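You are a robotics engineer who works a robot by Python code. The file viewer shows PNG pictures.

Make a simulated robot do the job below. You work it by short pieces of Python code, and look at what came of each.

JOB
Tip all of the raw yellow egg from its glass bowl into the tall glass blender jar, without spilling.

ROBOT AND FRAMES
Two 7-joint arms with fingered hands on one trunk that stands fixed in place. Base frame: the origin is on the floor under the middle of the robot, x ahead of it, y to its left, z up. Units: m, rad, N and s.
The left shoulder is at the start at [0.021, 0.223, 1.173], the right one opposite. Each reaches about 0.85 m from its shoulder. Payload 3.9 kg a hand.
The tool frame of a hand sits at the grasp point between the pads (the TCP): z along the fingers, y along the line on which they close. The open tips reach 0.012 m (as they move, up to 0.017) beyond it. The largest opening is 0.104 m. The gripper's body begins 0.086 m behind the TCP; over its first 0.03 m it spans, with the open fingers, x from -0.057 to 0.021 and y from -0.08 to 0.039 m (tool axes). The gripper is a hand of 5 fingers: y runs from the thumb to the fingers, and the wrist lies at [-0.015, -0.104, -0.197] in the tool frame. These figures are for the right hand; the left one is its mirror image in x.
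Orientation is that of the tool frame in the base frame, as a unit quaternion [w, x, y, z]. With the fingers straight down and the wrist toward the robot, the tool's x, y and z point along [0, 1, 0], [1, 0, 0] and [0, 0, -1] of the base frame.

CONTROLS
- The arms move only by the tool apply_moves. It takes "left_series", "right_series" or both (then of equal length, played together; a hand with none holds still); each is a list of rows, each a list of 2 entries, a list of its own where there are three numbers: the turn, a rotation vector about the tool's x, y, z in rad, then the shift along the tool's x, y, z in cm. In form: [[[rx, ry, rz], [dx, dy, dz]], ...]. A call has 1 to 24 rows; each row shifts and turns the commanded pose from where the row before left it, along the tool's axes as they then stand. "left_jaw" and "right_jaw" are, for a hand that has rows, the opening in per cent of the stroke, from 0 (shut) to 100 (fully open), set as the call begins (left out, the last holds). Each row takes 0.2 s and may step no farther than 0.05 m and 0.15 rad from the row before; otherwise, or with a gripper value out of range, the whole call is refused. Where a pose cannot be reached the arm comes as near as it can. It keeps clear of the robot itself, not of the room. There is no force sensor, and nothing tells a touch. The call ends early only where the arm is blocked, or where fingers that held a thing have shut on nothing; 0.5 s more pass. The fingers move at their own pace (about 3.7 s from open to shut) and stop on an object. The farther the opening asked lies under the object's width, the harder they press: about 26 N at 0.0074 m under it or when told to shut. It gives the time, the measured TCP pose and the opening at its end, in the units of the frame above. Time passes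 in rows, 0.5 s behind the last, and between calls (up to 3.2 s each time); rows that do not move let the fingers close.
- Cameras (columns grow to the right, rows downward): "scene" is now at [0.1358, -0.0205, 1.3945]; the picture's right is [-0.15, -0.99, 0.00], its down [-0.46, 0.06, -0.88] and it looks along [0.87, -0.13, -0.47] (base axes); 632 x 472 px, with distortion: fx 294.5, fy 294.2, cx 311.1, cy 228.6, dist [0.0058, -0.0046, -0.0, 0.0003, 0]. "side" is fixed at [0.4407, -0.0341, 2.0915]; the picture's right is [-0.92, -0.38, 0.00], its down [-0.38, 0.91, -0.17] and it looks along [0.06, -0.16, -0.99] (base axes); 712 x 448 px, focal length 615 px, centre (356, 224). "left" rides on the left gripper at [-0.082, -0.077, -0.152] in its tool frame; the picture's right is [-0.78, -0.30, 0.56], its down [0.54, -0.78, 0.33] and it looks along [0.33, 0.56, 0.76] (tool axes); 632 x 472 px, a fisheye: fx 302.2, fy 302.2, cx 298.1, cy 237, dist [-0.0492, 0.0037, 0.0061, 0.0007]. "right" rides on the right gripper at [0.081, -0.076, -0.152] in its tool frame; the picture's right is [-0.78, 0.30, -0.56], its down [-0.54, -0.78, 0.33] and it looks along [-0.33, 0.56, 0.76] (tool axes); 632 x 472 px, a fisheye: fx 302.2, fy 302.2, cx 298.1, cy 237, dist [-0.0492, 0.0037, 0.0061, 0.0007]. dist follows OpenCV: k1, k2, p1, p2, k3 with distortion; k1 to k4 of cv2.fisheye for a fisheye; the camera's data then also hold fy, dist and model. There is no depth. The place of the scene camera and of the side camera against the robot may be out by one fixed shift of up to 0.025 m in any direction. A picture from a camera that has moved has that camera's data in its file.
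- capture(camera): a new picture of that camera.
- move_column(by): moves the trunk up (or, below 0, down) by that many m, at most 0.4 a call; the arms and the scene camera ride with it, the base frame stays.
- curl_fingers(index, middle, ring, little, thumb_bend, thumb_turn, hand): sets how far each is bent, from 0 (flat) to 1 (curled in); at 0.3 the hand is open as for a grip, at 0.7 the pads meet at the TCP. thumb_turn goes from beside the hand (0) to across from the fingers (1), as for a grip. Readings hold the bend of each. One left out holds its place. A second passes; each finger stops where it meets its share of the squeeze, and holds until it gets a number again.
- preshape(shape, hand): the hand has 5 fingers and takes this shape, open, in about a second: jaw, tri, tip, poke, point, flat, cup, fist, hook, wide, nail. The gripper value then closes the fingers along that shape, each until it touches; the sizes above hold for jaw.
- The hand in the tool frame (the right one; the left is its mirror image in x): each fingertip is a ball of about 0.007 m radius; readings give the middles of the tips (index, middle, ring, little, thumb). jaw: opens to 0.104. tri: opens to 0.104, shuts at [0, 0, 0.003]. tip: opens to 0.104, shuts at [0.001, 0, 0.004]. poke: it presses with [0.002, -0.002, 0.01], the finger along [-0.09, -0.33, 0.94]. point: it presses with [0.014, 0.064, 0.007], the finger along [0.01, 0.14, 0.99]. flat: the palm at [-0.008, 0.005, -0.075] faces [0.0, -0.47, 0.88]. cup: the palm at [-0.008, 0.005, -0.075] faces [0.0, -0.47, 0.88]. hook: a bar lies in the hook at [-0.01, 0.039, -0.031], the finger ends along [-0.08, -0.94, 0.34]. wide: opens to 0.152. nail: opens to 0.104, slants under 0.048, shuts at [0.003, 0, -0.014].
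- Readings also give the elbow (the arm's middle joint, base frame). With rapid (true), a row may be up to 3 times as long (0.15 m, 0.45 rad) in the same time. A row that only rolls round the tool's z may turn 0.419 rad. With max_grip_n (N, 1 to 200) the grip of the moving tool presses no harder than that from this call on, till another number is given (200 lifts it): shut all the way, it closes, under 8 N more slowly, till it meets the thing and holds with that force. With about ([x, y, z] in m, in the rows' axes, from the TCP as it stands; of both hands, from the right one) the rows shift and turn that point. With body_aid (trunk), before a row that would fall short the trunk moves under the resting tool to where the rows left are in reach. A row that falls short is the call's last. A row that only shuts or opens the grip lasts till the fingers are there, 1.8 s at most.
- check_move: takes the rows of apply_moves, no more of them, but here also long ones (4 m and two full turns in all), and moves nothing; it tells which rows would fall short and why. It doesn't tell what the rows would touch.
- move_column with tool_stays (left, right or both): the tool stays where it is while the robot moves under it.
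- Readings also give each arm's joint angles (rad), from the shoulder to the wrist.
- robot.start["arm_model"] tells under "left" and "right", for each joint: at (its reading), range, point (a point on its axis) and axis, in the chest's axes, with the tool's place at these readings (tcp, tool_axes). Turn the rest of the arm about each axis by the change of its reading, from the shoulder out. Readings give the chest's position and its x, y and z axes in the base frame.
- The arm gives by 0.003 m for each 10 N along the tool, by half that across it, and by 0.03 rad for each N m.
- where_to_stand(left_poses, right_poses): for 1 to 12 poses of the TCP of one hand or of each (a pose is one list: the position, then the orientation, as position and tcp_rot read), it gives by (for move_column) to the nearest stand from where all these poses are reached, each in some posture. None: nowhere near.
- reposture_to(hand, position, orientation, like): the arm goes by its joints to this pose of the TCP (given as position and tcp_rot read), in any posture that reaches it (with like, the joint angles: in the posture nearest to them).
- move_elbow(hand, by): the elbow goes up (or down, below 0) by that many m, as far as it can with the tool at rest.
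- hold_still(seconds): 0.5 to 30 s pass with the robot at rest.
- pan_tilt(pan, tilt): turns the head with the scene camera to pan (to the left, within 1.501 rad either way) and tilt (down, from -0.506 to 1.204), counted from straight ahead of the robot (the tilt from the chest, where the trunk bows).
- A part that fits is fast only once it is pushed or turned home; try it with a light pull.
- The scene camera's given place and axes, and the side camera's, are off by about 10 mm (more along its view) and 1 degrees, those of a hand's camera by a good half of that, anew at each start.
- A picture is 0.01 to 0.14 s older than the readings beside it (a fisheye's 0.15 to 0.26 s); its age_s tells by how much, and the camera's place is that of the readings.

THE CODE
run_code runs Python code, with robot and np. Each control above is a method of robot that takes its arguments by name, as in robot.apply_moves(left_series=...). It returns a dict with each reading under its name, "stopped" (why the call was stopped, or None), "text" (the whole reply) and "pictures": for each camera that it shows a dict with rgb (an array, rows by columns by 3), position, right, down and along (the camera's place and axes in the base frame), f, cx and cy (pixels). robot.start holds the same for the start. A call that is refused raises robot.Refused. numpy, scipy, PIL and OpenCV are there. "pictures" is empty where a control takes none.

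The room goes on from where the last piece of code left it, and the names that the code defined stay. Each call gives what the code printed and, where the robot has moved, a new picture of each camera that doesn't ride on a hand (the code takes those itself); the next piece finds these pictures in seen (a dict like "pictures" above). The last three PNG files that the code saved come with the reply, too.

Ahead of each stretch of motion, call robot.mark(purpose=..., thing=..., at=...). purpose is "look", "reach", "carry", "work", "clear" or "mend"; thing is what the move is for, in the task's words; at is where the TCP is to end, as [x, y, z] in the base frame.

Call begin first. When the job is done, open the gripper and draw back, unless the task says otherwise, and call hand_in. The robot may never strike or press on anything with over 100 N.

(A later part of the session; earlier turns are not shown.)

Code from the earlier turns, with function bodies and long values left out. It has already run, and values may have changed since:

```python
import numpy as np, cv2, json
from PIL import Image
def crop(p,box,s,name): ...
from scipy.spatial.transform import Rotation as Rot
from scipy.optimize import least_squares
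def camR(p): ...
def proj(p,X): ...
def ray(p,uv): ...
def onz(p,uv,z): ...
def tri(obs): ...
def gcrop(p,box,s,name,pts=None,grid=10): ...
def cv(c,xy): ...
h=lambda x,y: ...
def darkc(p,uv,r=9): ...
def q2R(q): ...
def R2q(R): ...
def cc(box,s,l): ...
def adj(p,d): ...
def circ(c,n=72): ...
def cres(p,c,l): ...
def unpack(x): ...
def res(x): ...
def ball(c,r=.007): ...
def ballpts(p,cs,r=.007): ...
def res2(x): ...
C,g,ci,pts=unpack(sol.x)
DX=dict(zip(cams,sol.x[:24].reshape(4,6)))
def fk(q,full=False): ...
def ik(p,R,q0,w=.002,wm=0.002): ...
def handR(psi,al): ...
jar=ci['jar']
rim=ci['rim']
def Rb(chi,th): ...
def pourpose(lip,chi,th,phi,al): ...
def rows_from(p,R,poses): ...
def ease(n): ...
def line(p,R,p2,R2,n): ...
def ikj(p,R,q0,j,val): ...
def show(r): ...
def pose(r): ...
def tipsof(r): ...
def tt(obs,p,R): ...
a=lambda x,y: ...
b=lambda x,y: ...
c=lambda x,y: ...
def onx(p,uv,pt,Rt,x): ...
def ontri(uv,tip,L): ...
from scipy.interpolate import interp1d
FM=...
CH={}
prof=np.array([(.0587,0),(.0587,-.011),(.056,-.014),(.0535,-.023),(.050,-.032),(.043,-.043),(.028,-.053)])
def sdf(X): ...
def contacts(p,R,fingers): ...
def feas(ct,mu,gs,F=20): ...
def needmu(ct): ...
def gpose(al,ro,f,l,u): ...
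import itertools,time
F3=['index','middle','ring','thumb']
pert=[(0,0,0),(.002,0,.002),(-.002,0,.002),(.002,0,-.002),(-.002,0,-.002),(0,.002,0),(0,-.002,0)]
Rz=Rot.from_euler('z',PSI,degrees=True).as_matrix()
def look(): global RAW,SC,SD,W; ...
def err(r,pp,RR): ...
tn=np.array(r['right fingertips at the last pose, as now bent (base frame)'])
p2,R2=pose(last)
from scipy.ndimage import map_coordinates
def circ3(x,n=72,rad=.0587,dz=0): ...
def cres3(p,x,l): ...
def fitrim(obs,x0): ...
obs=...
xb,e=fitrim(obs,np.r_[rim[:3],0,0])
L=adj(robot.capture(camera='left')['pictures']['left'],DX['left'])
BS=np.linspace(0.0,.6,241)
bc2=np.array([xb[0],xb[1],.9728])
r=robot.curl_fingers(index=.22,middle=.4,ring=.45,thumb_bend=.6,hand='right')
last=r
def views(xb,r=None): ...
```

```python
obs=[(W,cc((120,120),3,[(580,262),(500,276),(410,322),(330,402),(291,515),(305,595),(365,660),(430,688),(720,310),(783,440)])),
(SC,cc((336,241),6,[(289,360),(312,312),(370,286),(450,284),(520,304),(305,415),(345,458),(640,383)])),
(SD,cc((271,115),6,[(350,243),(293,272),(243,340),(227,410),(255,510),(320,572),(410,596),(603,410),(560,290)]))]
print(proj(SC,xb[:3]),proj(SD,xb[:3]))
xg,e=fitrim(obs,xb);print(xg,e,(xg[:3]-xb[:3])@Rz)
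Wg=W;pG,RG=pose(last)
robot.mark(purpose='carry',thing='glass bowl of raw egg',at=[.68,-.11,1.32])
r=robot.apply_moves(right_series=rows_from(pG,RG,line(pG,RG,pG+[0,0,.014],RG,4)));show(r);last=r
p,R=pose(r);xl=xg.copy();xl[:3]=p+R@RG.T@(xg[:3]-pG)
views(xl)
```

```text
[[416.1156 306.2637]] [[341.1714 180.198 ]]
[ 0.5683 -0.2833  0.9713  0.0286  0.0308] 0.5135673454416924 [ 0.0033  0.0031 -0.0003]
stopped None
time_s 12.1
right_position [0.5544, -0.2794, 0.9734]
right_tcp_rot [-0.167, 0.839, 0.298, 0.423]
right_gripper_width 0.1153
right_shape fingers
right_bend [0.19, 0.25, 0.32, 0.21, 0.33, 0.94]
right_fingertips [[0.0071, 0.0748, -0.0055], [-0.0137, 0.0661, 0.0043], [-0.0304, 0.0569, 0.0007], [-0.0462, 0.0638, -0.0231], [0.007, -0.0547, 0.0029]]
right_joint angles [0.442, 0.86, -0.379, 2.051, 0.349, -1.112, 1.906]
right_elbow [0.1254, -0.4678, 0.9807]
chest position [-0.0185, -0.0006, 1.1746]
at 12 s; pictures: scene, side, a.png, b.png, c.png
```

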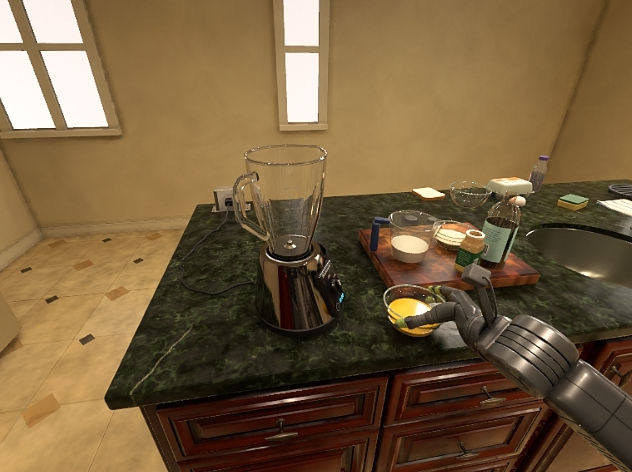

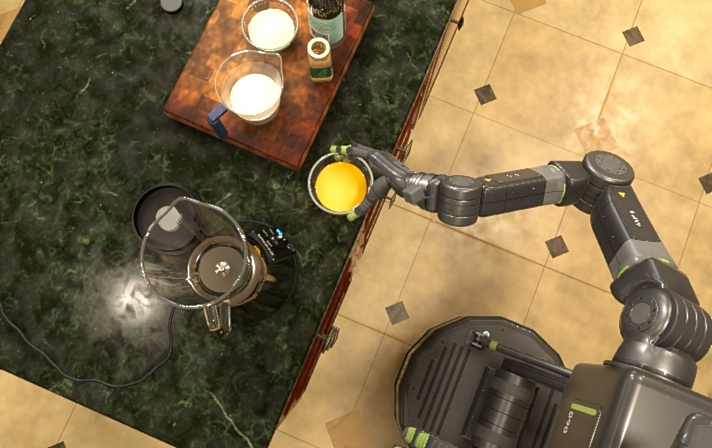

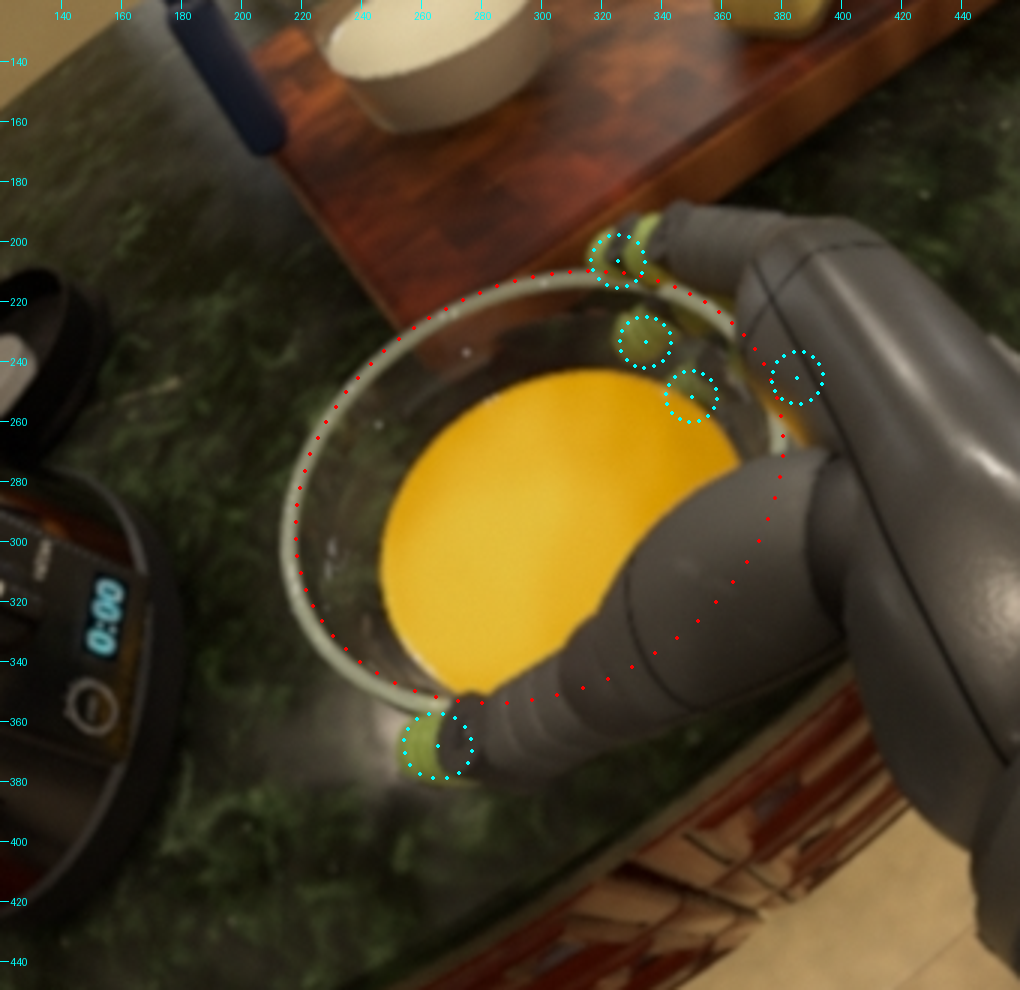

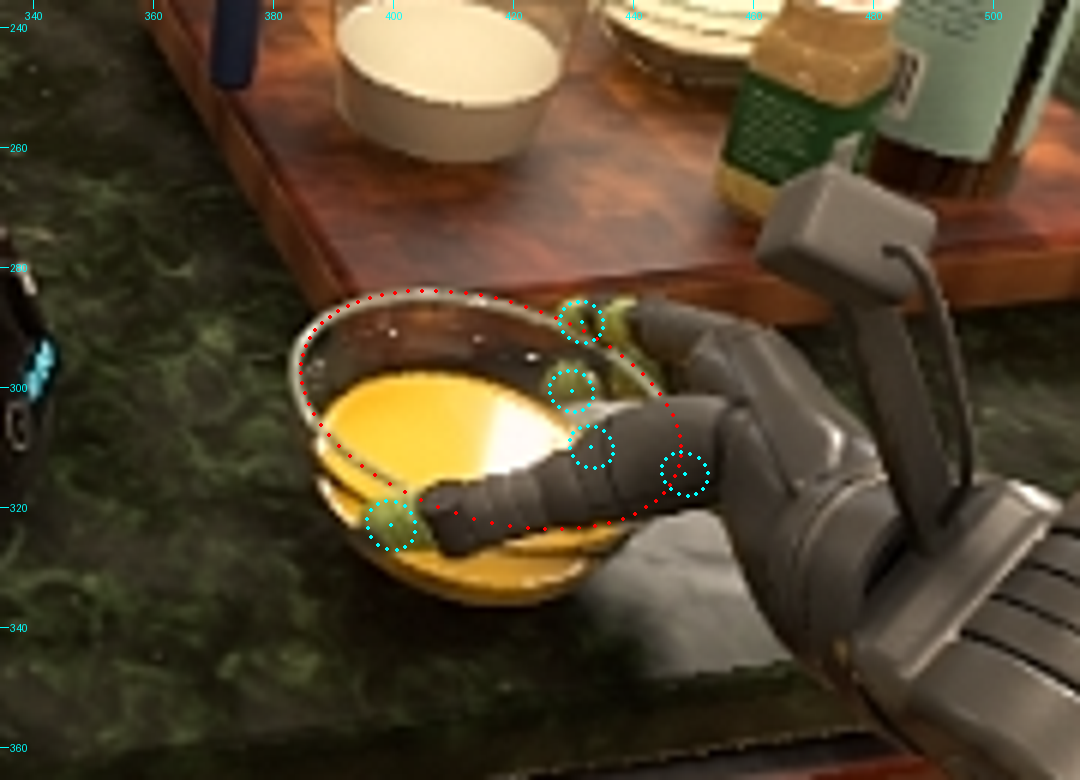

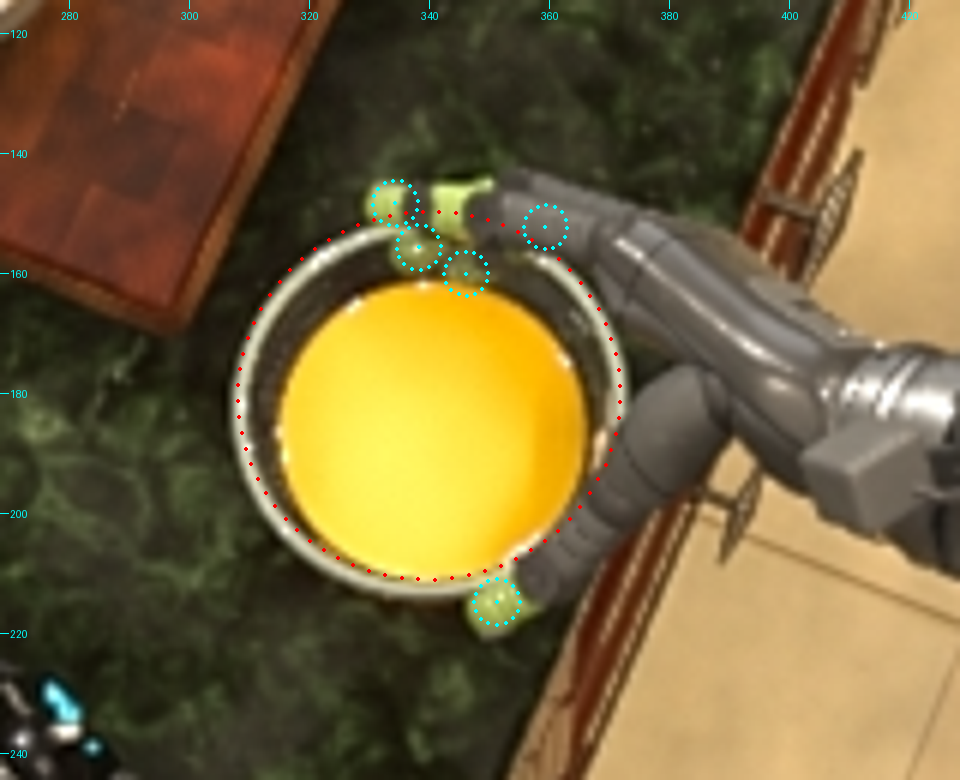

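```python
def ridge(p,x,span=6,wid=2.0,skip=None):
    im=np.asarray(p['rgb']).astype(float);g=cv2.GaussianBlur(im[...,2],(0,0),.6)
    Q=proj(p,circ3(x,72));out=[]
    for i,q in enumerate(Q):
        t=Q[(i+1)%72]-Q[i-1];t/=np.linalg.norm(t);n=np.array([t[1],-t[0]])
        s=np.arange(-span,span+.01,.25)
        f=lambda o:map_coordinates(g,[q[1]+(s+o)*n[1],q[0]+(s+o)*n[0]],order=1)
        v=(f(0)+f(wid*.35)+f(-wid*.35))/3;sc=v-(f(wid)+f(-wid))/2;j=sc.argmax()
        if min(v[j]-f(wid)[j],v[j]-f(-wid)[j])>28 and 0<j<len(s)-1: out.append(q+s[j]*n)
    return out
def autofit(x,cs=None):
    for span in (6,3):
        obs=[(p,ridge(p,x,span*k,w)) for p,w,k in (cs or ((W,4.5,1.3),(SC,2,.6),(SD,2.5,.7)))]
        x,e=fitrim([o for o in obs if len(o[1])],x)
    return x,e,[len(o[1]) for o in obs]
def inhand(x,r):
    p,R=pose(r);return R.T@(x[:3]-p),R.T@Rot.from_rotvec([x[3],x[4],0]).as_matrix()[:,2]
xa,e,n=autofit(xl);print(xa,e,n,inhand(xa,last));Wa=W
r=robot.hold_still(seconds=2);show(r);last=r
look();xa2,e,n=autofit(xa);print(xa2,e,n,inhand(xa2,last))
def cmp(A,B,name):
    a=np.asarray(A['rgb'])[170:400,190:420].astype(np.uint8);b=np.asarray(B['rgb'])[170:400,190:420].astype(np.uint8)
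    Image.fromarray(np.dstack([a[...,1],b[...,1],b[...,1]])).resize((920,920),Image.BICUBIC).save(name)
cmp(Wa,W,'a.png')
```

```text
[ 0.5674 -0.2823  0.984   0.0263  0.0748] 0.40020526602319634 [46, 31, 45] (array([0.0135, 0.0103, 0.0002]), array([ 0.8324,  0.04  , -0.5527]))
stopped None
time_s 14.1
right_position [0.5544, -0.2795, 0.9732]
right_tcp_rot [-0.167, 0.839, 0.298, 0.423]
right_gripper_width 0.1153
right_shape fingers
right_bend [0.19, 0.25, 0.32, 0.21, 0.33, 0.94]
right_fingertips [[0.0071, 0.0748, -0.0055], [-0.0137, 0.0661, 0.0043], [-0.0304, 0.0569, 0.0007], [-0.0462, 0.0638, -0.0231], [0.007, -0.0547, 0.0029]]
right_joint angles [0.44, 0.86, -0.379, 2.051, 0.349, -1.112, 1.906]
right_elbow [0.1254, -0.4678, 0.9807]
chest position [-0.0186, -0.0006, 1.1746]
[ 0.5675 -0.2824  0.9836  0.0267  0.0736] 0.422499596168471 [47, 29, 45] (array([0.0135, 0.0103, 0.0003]), array([ 0.8318,  0.0396, -0.5537]))
at 14 s; pictures: scene, side, a.png
```

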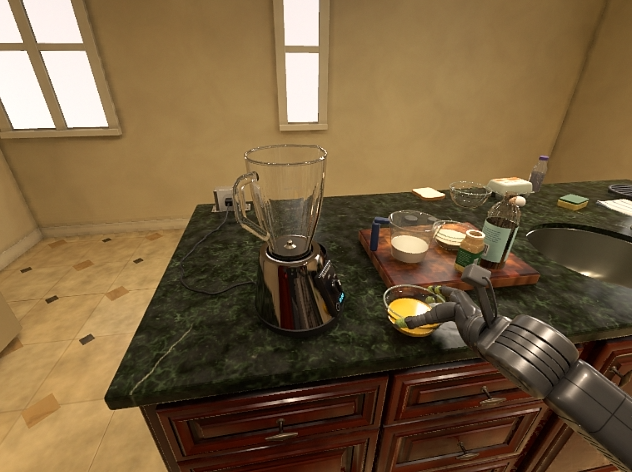

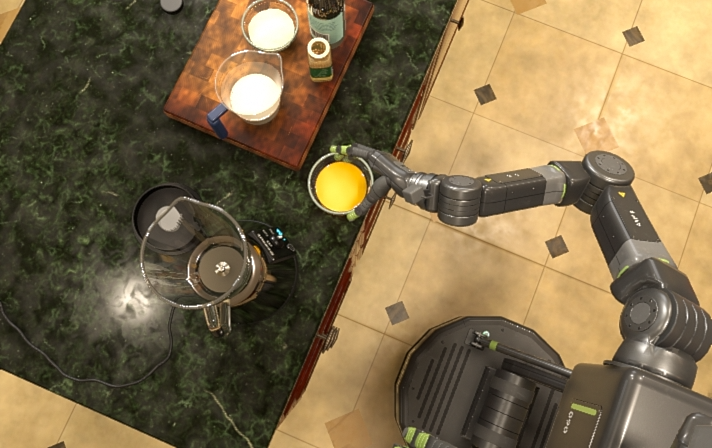

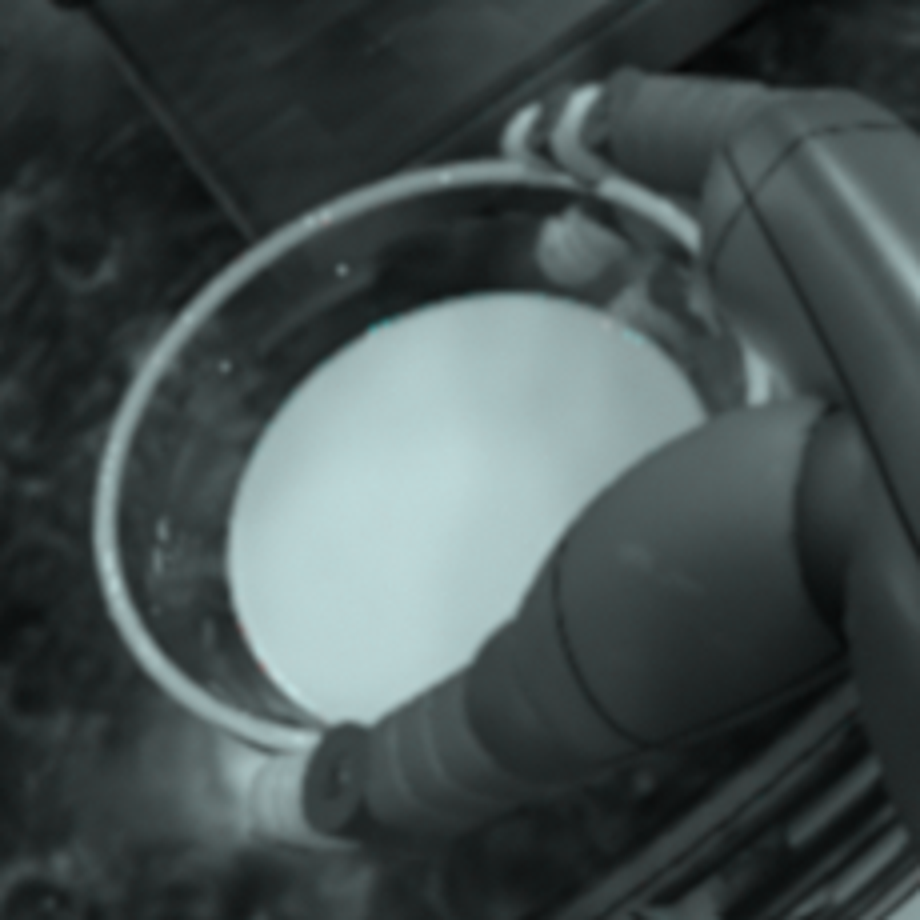

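```python
cT=np.array([.0135,.0103,.0003]);nT=np.array([.829,.043,-.558]);nT/=np.linalg.norm(nT)
def setframe(cT_,nT_,phi=40):
    global BT,cT
    cT=cT_;f=np.array([0,0,1.])-nT_*nT_[2];yv=np.array([0,1.,0]);f=np.cross(nT_,yv);f/=np.linalg.norm(f);l=np.cross(nT_,f)
    e1=f*np.cos(np.radians(phi))+l*np.sin(np.radians(phi));BT=np.c_[e1,np.cross(nT_,e1),nT_]
setframe(cT,nT);print(BT,(np.array(last['right_fingertips'])-cT)@BT)
def tool_of(c,B):
    R=B@BT.T;return c-R@cT,R
def bowl_of(p,R): return p+R@cT,R@BT
CHI=112;dl=np.array([np.cos(np.radians(CHI)),np.sin(np.radians(CHI)),0])
from scipy.interpolate import PchipInterpolator as PC
hz=PC([0,15,35,60,90,140],[.08,.066,.05,.034,.024,.024])
def pourB(th):
    B=Rb(CHI,th);lip=jar[:3]-.012*dl+[0,0,float(hz(th))];return lip-B@[.06,0,0],B
tt_=np.linspace(0,2*np.pi,48,endpoint=False)
bowlpts=np.concatenate([np.c_[(r_+.002)*np.cos(tt_),(r_+.002)*np.sin(tt_),np.full(48,z_-.002)] for r_,z_ in list(prof)+[(.015,-.055),(0,-.055)]])
handpts=np.concatenate([CH[k][int(b/.0025)] for k,b in dict(index=.19,middle=.25,ring=.32,little=.21,thumb=.33).items()]+[np.array([(x,y,z) for x in(-.058,.024) for y in(-.08,-.02,.04) for z in(-.086,-.12)])])
jr=np.concatenate([circ([jar[0],jar[1],jar[2]-dz,.073-dz*.13]) for dz in np.arange(0,.2,.01)]+[pts['spout'][None],jar[:3]+np.array([(np.cos(2.18)*r_,np.sin(2.18)*r_,-.03) for r_ in(.08,.1,.125)])])
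from scipy.spatial import cKDTree
jt=cKDTree(jr)
def clear(p,R):
    c,B=bowl_of(p,R)
    return np.array([jt.query(c+bowlpts@B.T)[0].min(),jt.query(p+handpts@R.T)[0].min()-.009,jt.query(p+R@[.085,-.085,-.165])[0]-.035])
pc,Rc=pose(last);c0,B0=bowl_of(pc,Rc);c3,B3=pourB(15)
print(c0,Rot.from_matrix(B0).as_euler('ZYX',degrees=True))
def bez(Ps,ss):
    t=np.linspace(0,1,400)[:,None];Q=(1-t)**3*Ps[0]+3*(1-t)**2*t*Ps[1]+3*(1-t)*t*t*Ps[2]+t**3*Ps[3]
    d=np.r_[0,np.cumsum(np.linalg.norm(np.diff(Q,axis=0),axis=1))];return interp1d(d/d[-1],Q,axis=0)(np.clip(ss,0,1))
sm=lambda t:(lambda u:u*u*(3-2*u))(np.clip(t,0,1))
e0=Rot.from_matrix(B0).as_euler('ZYX',degrees=True)
ss=ease(22);cs=bez([c0,c0+[0,0,.25],np.array([.60,-.28,1.39]),c3],ss)
carry=[tool_of(c,Rot.from_euler('ZYX',[e0[0]+(CHI-e0[0])*sm(s),e0[1]*(1-sm(s/.3))+15*np.clip((s-.65)/.35,0,1)**2,e0[2]*(1-sm(s/.3))],degrees=True).as_matrix()) for c,s in zip(cs,ss)]
for (p,R),c in zip(carry,cs): print(c.round(3),clear(p,R).round(3))
for th in range(20,136,10): print(th,clear(*tool_of(*pourB(th))).round(3))
print(robot.check_move(right_series=rows_from(pc,Rc,carry[1::2]+[tool_of(*pourB(t)) for t in range(25,136,10)]))['text'])
```

```text
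[[ 0.4507 -0.3316  0.8288]
 [-0.6422 -0.7653  0.043 ]
 [ 0.6201 -0.5516 -0.5579]] [[-0.0479 -0.044   0.0007]
 [-0.0456 -0.0359 -0.0224]
 [-0.0495 -0.0213 -0.0346]
 [-0.0758 -0.0082 -0.0341]
 [ 0.0404  0.0505 -0.0096]]
[ 0.5675 -0.2824  0.9837] [79.8743 -1.1179  4.3815]
[ 0.567 -0.282  0.987] [0.168 0.204 0.231]
[ 0.567 -0.282  0.995] [0.164 0.2   0.23 ]
[ 0.568 -0.282  1.009] [0.159 0.196 0.229]
[ 0.568 -0.282  1.028] [0.153 0.191 0.227]
[ 0.568 -0.282  1.05 ] [0.148 0.188 0.227]
[ 0.569 -0.282  1.076] [0.144 0.185 0.226]
[ 0.571 -0.281  1.105] [0.14  0.182 0.228]
[ 0.573 -0.28   1.136] [0.134 0.179 0.231]
[ 0.576 -0.278  1.168] [0.126 0.174 0.238]
[ 0.58  -0.275  1.202] [0.118 0.168 0.247]
[ 0.587 -0.27   1.235] [0.106 0.16  0.257]
[ 0.595 -0.263  1.268] [0.094 0.15  0.267]
[ 0.606 -0.251  1.298] [0.085 0.14  0.274]
[ 0.621 -0.234  1.322] [0.075 0.129 0.276]
[ 0.637 -0.214  1.338] [0.063 0.115 0.27 ]
[ 0.654 -0.192  1.345] [0.051 0.099 0.258]
[ 0.669 -0.171  1.347] [0.041 0.083 0.245]
[ 0.682 -0.152  1.345] [0.032 0.07  0.231]
[ 0.692 -0.137  1.342] [0.028 0.06  0.219]
[ 0.699 -0.126  1.339] [0.025 0.054 0.21 ]
[ 0.704 -0.118  1.337] [0.023 0.051 0.205]
[ 0.705 -0.116  1.336] [0.022 0.05  0.203]
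20 [0.023 0.048 0.2  ]
30 [0.022 0.045 0.191]
40 [0.024 0.042 0.181]
50 [0.027 0.039 0.168]
60 [0.029 0.038 0.155]
70 [0.031 0.038 0.142]
80 [0.036 0.037 0.129]
90 [0.042 0.039 0.119]
100 [0.048 0.041 0.11 ]
110 [0.05  0.043 0.1  ]
120 [0.05  0.044 0.088]
130 [0.049 0.044 0.081]
every row is in reach
right fingertips at the last pose, as now bent (base frame): [[0.696, 0.027, 1.355], [0.695, 0.009, 1.37], [0.684, -0.003, 1.381], [0.664, 0.009, 1.399], [0.634, -0.073, 1.3]]
at 14 s; pictures: scene, side
```

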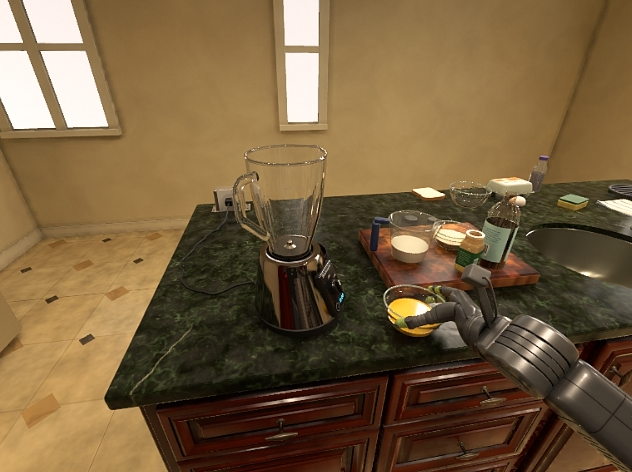

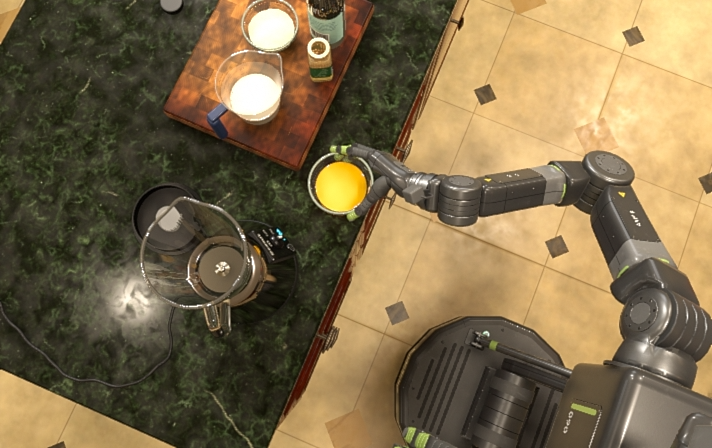

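```python
robot.mark(purpose='carry',thing='glass bowl of raw egg',at=carry[-1][0].round(3).tolist())
r=robot.apply_moves(right_series=rows_from(pc,Rc,carry));show(r);last=r;err(r,*carry[-1])
def state(tag=''):
    look();p,R=pose(last);c,B=bowl_of(p,R)
    rimp=c+np.c_[.0587*np.cos(tt_),.0587*np.sin(tt_),0*tt_]@B.T
    lip=rimp[rimp[:,2].argmin()];print('tilt',np.degrees(np.arccos(B[2,2])).round(1),'lip-jar',(lip-jar[:3]).round(4),'clear',clear(p,R).round(3))
    ov=[rimp[::2],circ(jar,24)]
    gcrop(W,(100,120,440,450),3,'a.png',ov,grid=20)
    gcrop(SC,(200,50,420,290),4,'b.png',ov,grid=20)
    gcrop(SD,(100,130,340,360),4,'c.png',ov,grid=20)
state()
```

```text
stopped None
time_s 19.7
right_position [0.6931, -0.1212, 1.3264]
right_tcp_rot [-0.147, 0.714, 0.584, 0.358]
right_gripper_width 0.1153
right_shape fingers
right_bend [0.19, 0.25, 0.32, 0.21, 0.33, 0.94]
right_fingertips [[0.0071, 0.0748, -0.0055], [-0.0137, 0.0661, 0.0043], [-0.0304, 0.0569, 0.0007], [-0.0462, 0.0638, -0.0231], [0.007, -0.0547, 0.0029]]
right_joint angles [1.702, 0.321, -0.654, 1.031, 0.916, -1.283, 0.953]
right_elbow [0.3344, -0.3145, 1.2171]
chest position [-0.0152, -0.0011, 1.1743]
err [-0.0016  0.0019  0.0013] [-0.11  0.01  0.16]
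tilt 15.1 lip-jar [ 0.0032 -0.0105  0.0675] clear [0.024 0.052 0.204]
at 20 s; pictures: scene, side, a.png, b.png, c.png
```

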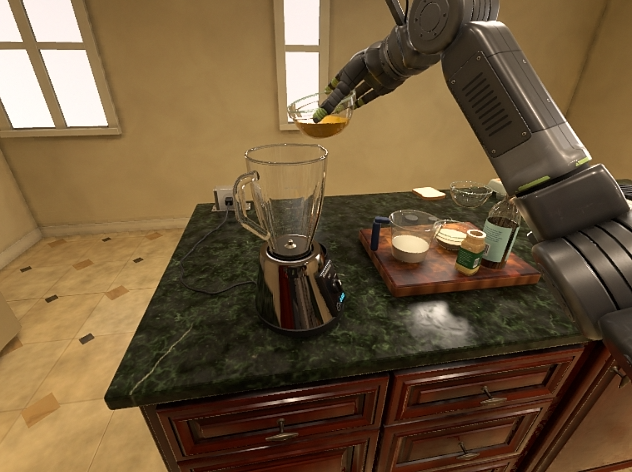

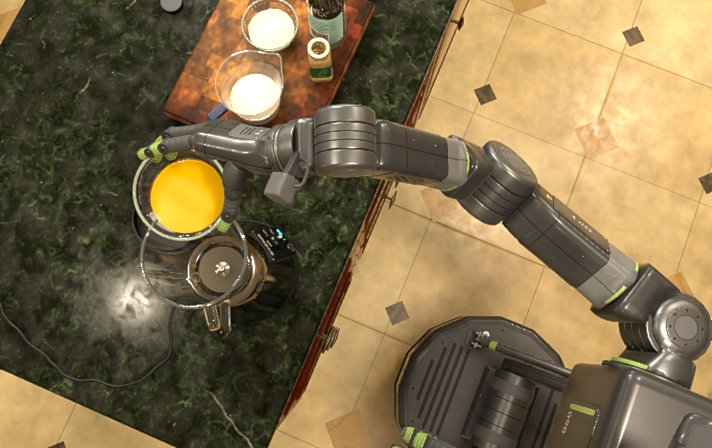

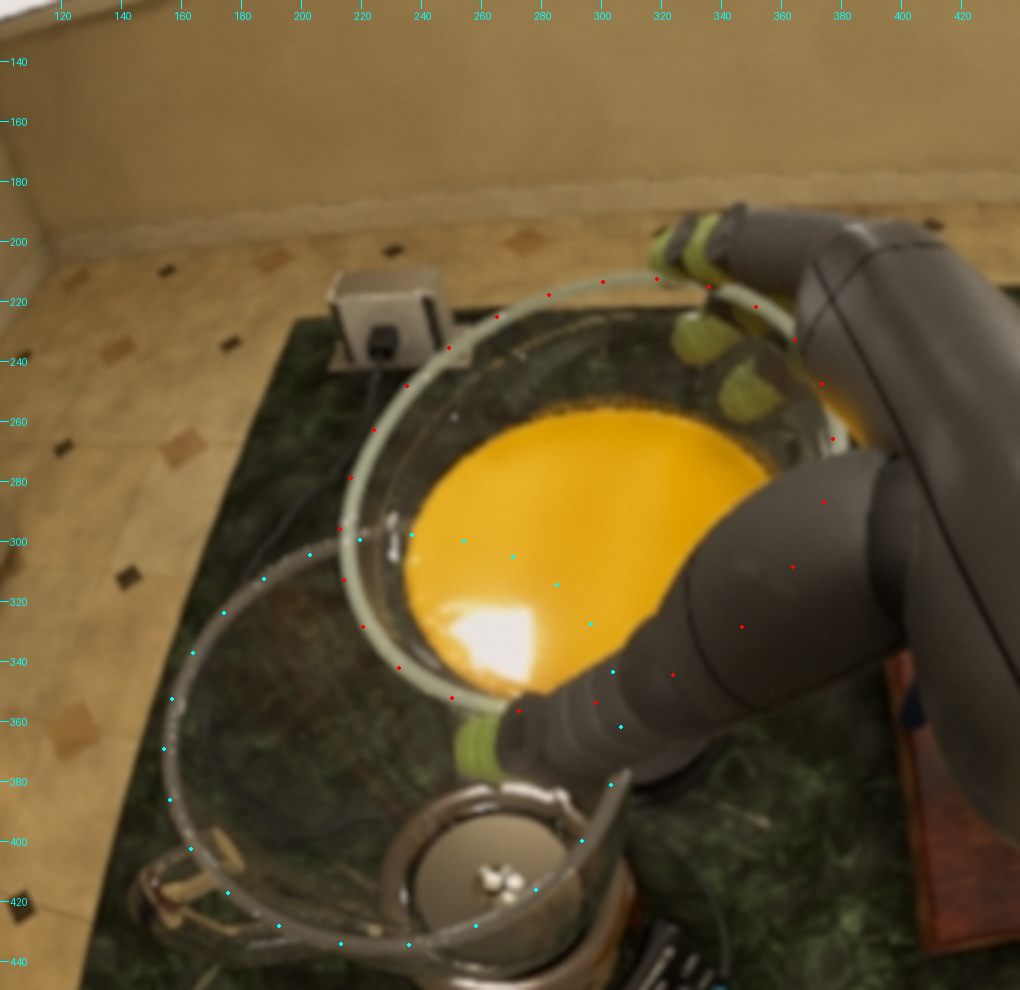

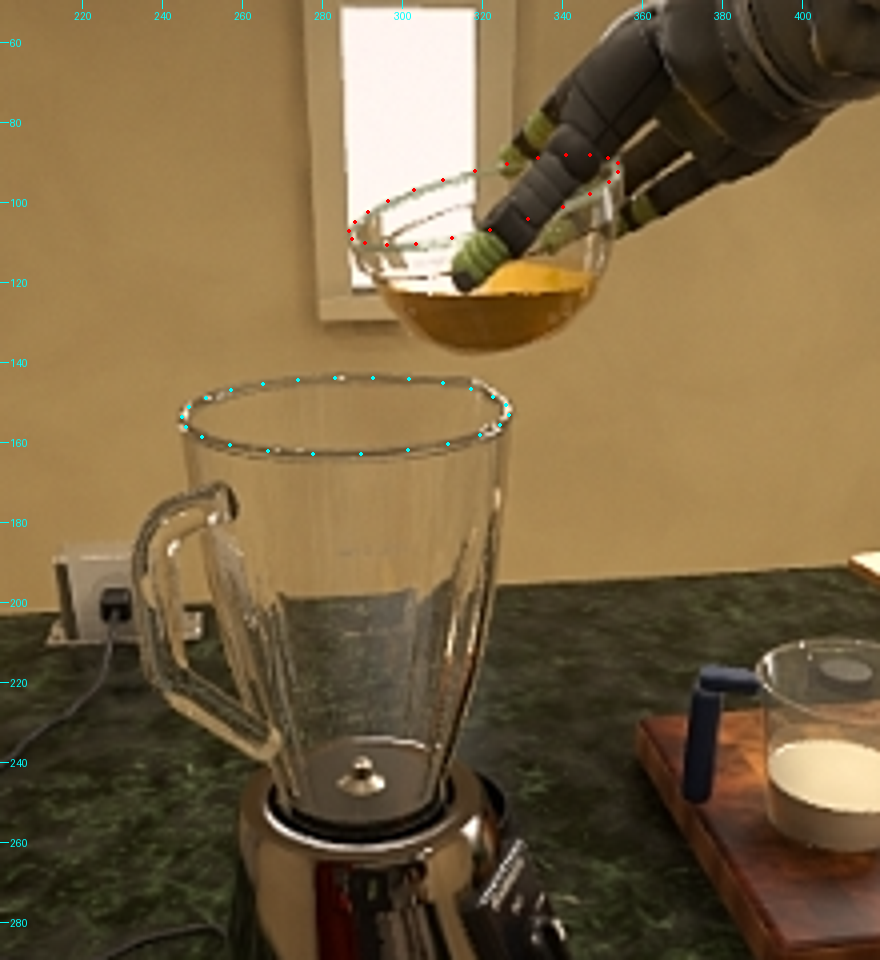

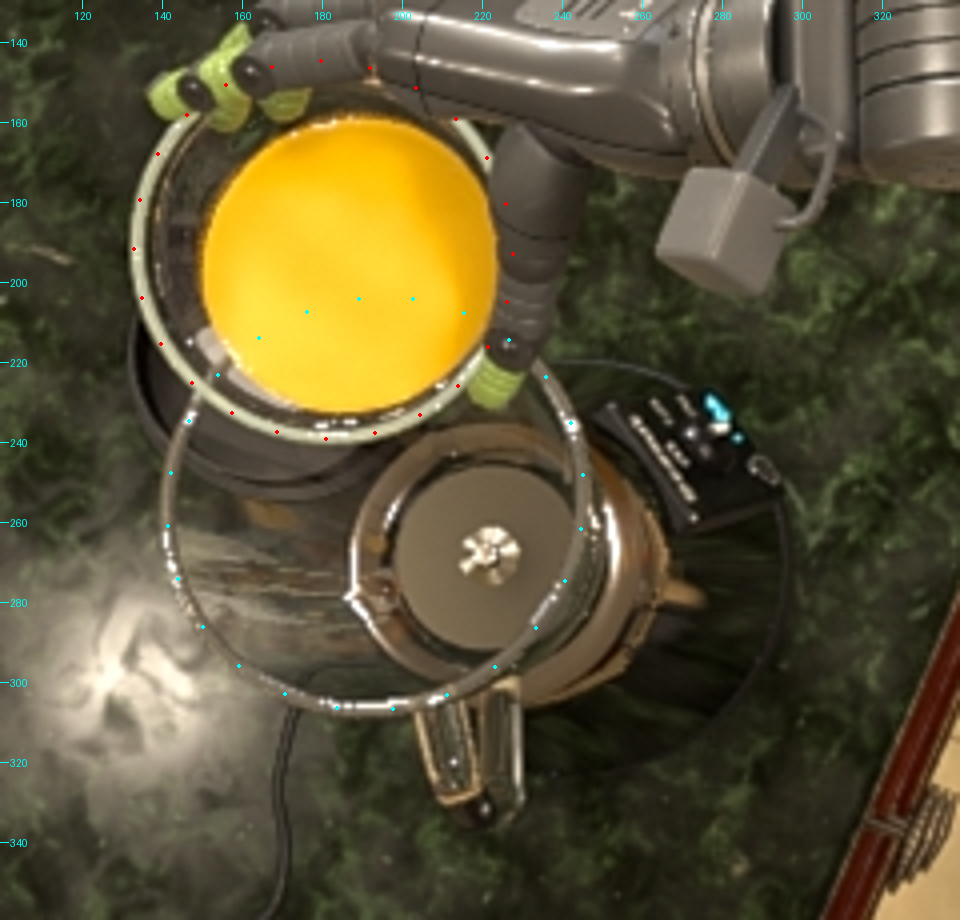

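```python
n=24;t=np.arange(1,n+1)/n
ths=PC([0,.08,.3,.9,1],[15,18,38,75,78])(t)
pl1=[tool_of(*pourB(th)) for th in ths]
robot.mark(purpose='work',thing='raw egg from its glass bowl into the blender jar',at=tool_of(*pourB(120))[0].round(3).tolist())
r=robot.apply_moves(right_series=rows_from(*carry[-1],pl1));show(r);last=r;err(r,*pl1[-1]);state()
```

```text
stopped None
time_s 25.3
right_position [0.6815, -0.0874, 1.3376]
right_tcp_rot [0.334, 0.611, 0.699, 0.162]
right_gripper_width 0.1154
right_shape fingers
right_bend [0.19, 0.26, 0.32, 0.21, 0.33, 0.93]
right_fingertips [[0.0076, 0.0744, -0.0051], [-0.0117, 0.0659, 0.0032], [-0.0301, 0.0564, 0.0009], [-0.0462, 0.0638, -0.0231], [0.0093, -0.0549, 0.0033]]
right_joint angles [1.829, 0.279, -1.079, 1.276, 0.501, -1.299, 0.599]
right_elbow [0.3296, -0.2967, 1.2501]
chest position [-0.0174, -0.0015, 1.1736]
err [0.0006 0.0014 0.0007] [-0.04  0.17 -0.13]
tilt 78.0 lip-jar [ 0.0051 -0.01    0.0282] clear [0.036 0.038 0.132]
at 27 s; pictures: scene, side, a.png, b.png, c.png
```

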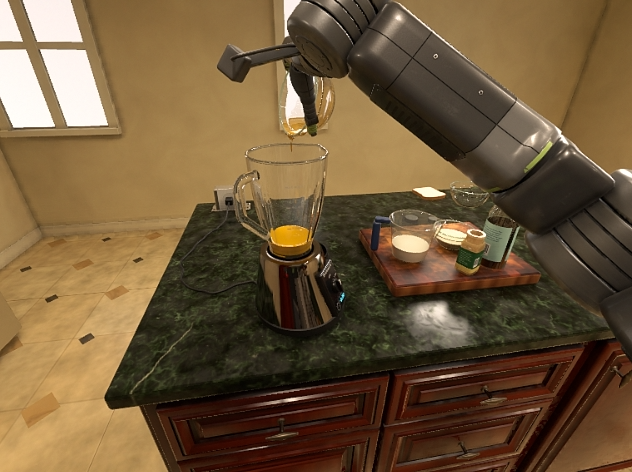

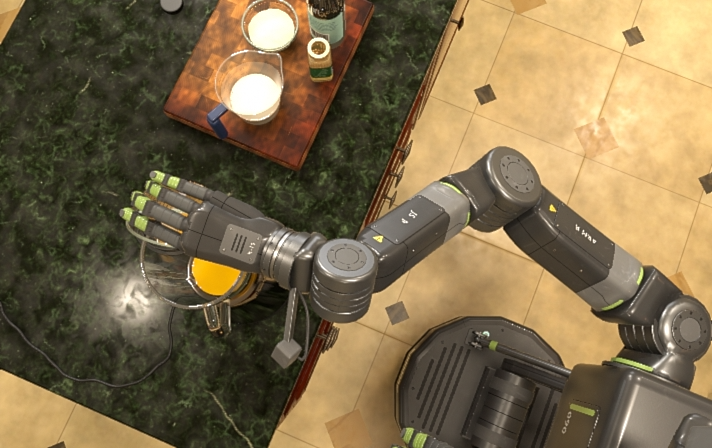

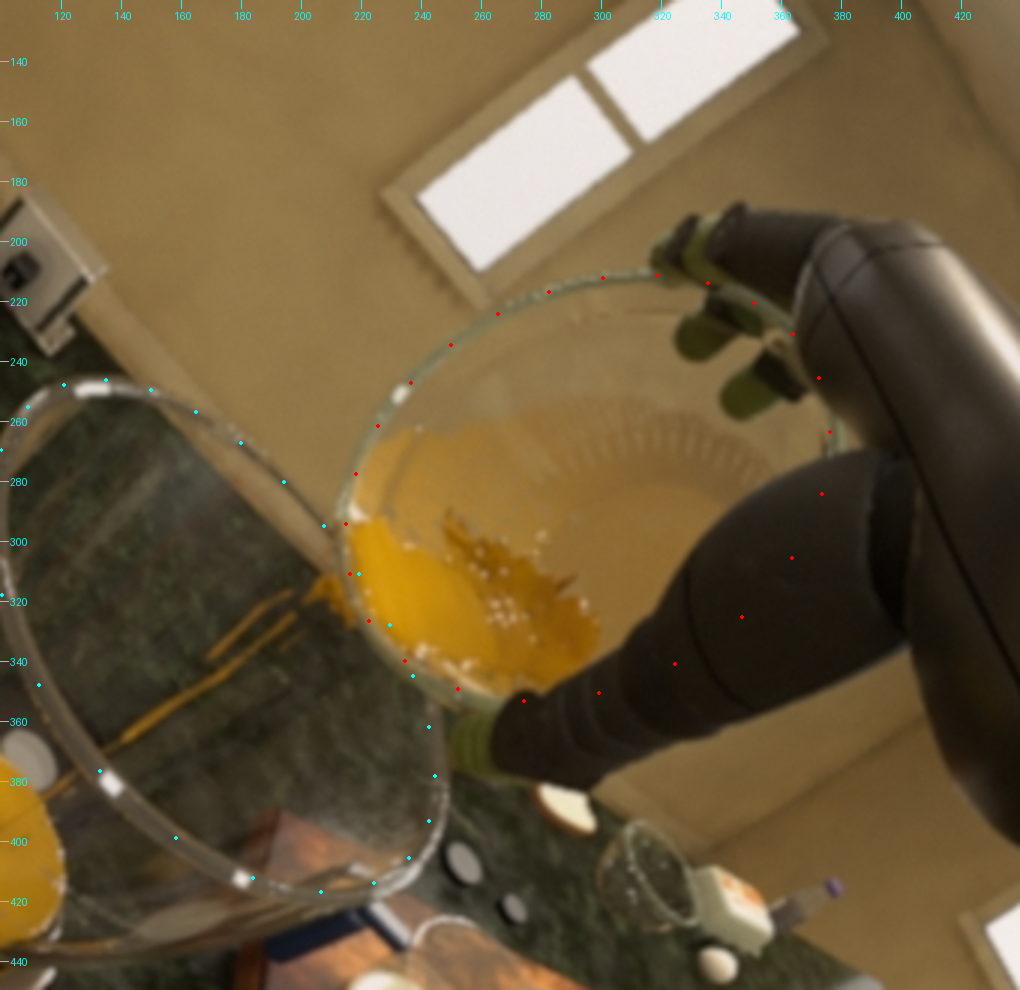

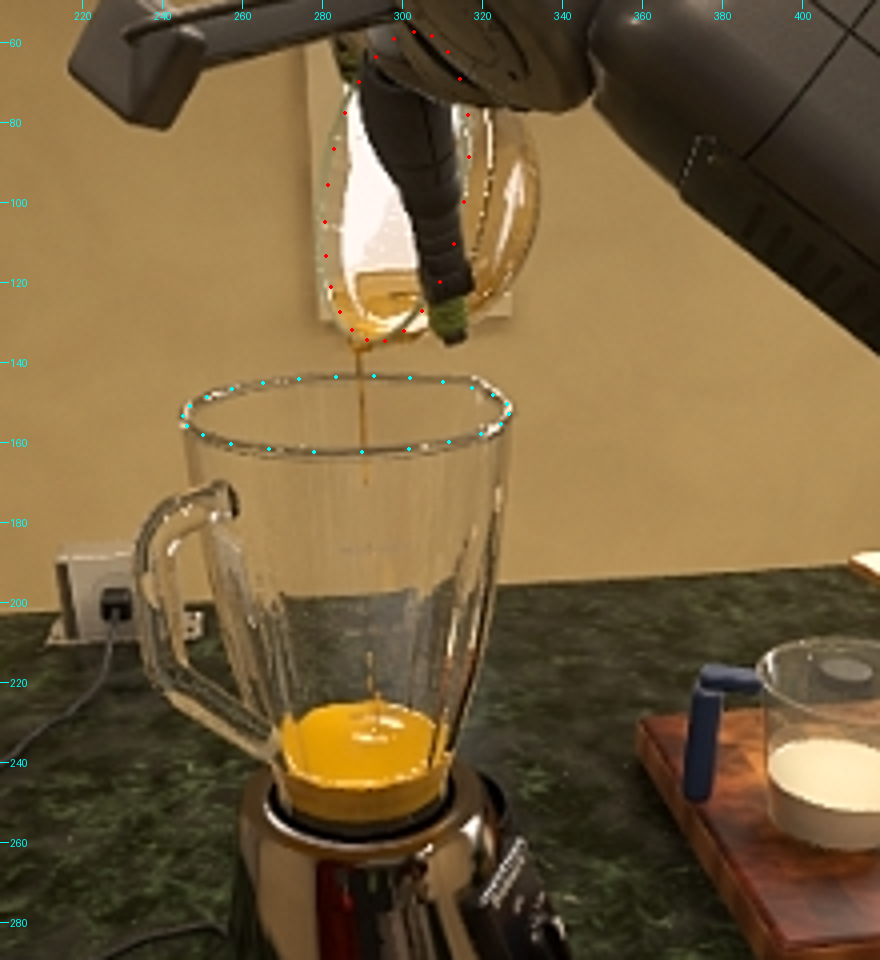

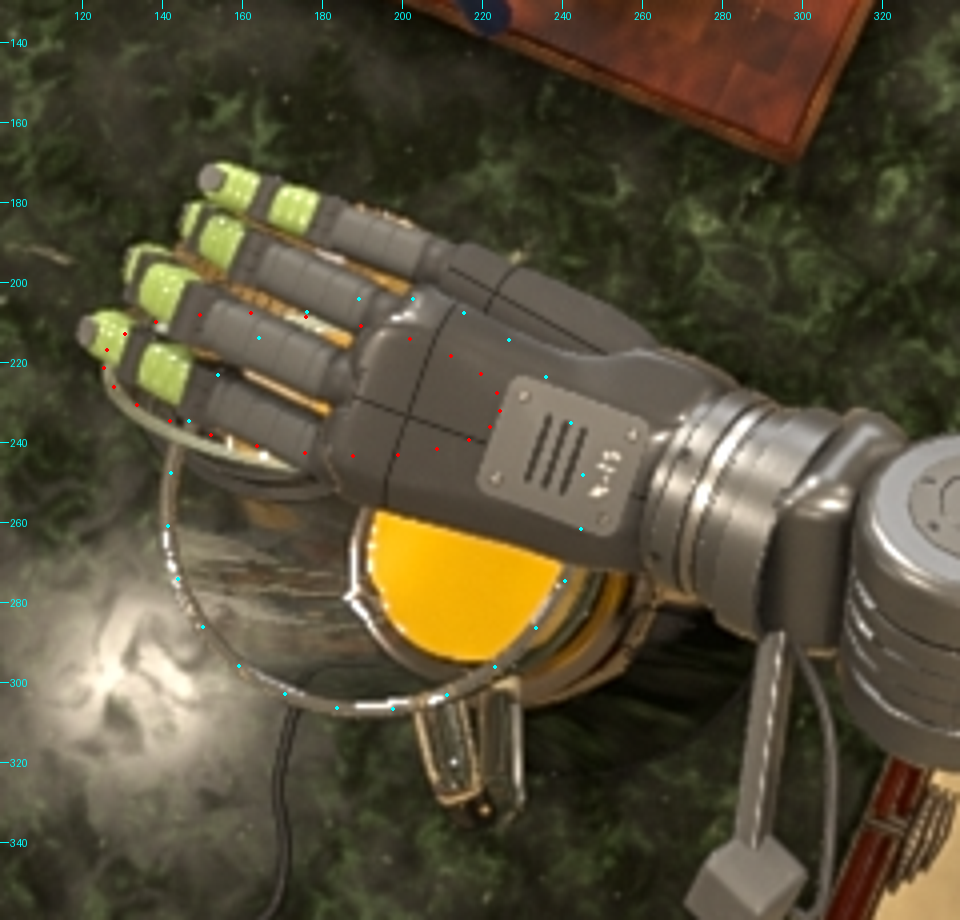

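```python
pl2=[tool_of(*pourB(th)) for th in 78+(118-78)*ease(13)]
r=robot.apply_moves(right_series=rows_from(*pl1[-1],pl2));show(r);last=r;err(r,*pl2[-1])
if r['stopped'] is None:
    r=robot.hold_still(seconds=3);last=r;print(r['right_fingertips'])
state()
```

```text
stopped None
time_s 32.8
right_position [0.6663, -0.0479, 1.3378]
right_tcp_rot [0.598, 0.446, 0.666, 0.011]
right_gripper_width 0.1154
right_shape fingers
right_bend [0.19, 0.26, 0.32, 0.21, 0.33, 0.93]
right_fingertips [[0.0076, 0.0744, -0.0051], [-0.0117, 0.0659, 0.0032], [-0.0292, 0.0563, 0.0006], [-0.0462, 0.0638, -0.0231], [0.0093, -0.0549, 0.0033]]
right_joint angles [1.871, 0.246, -1.374, 1.436, 0.202, -1.283, 0.389]
right_elbow [0.3324, -0.2838, 1.2591]
chest position [-0.0172, 0.0, 1.1742]
err [0.001  0.0024 0.001 ] [ 0.03 -0.08  0.08]
[[0.0076, 0.0744, -0.0051], [-0.0117, 0.0659, 0.0032], [-0.0292, 0.0563, 0.0006], [-0.0462, 0.0638, -0.0231], [0.0093, -0.0549, 0.0033]]
tilt 118.0 lip-jar [ 0.004  -0.009   0.0264] clear [0.051 0.045 0.09 ]
at 38 s; pictures: scene, side, a.png, b.png, c.png
```

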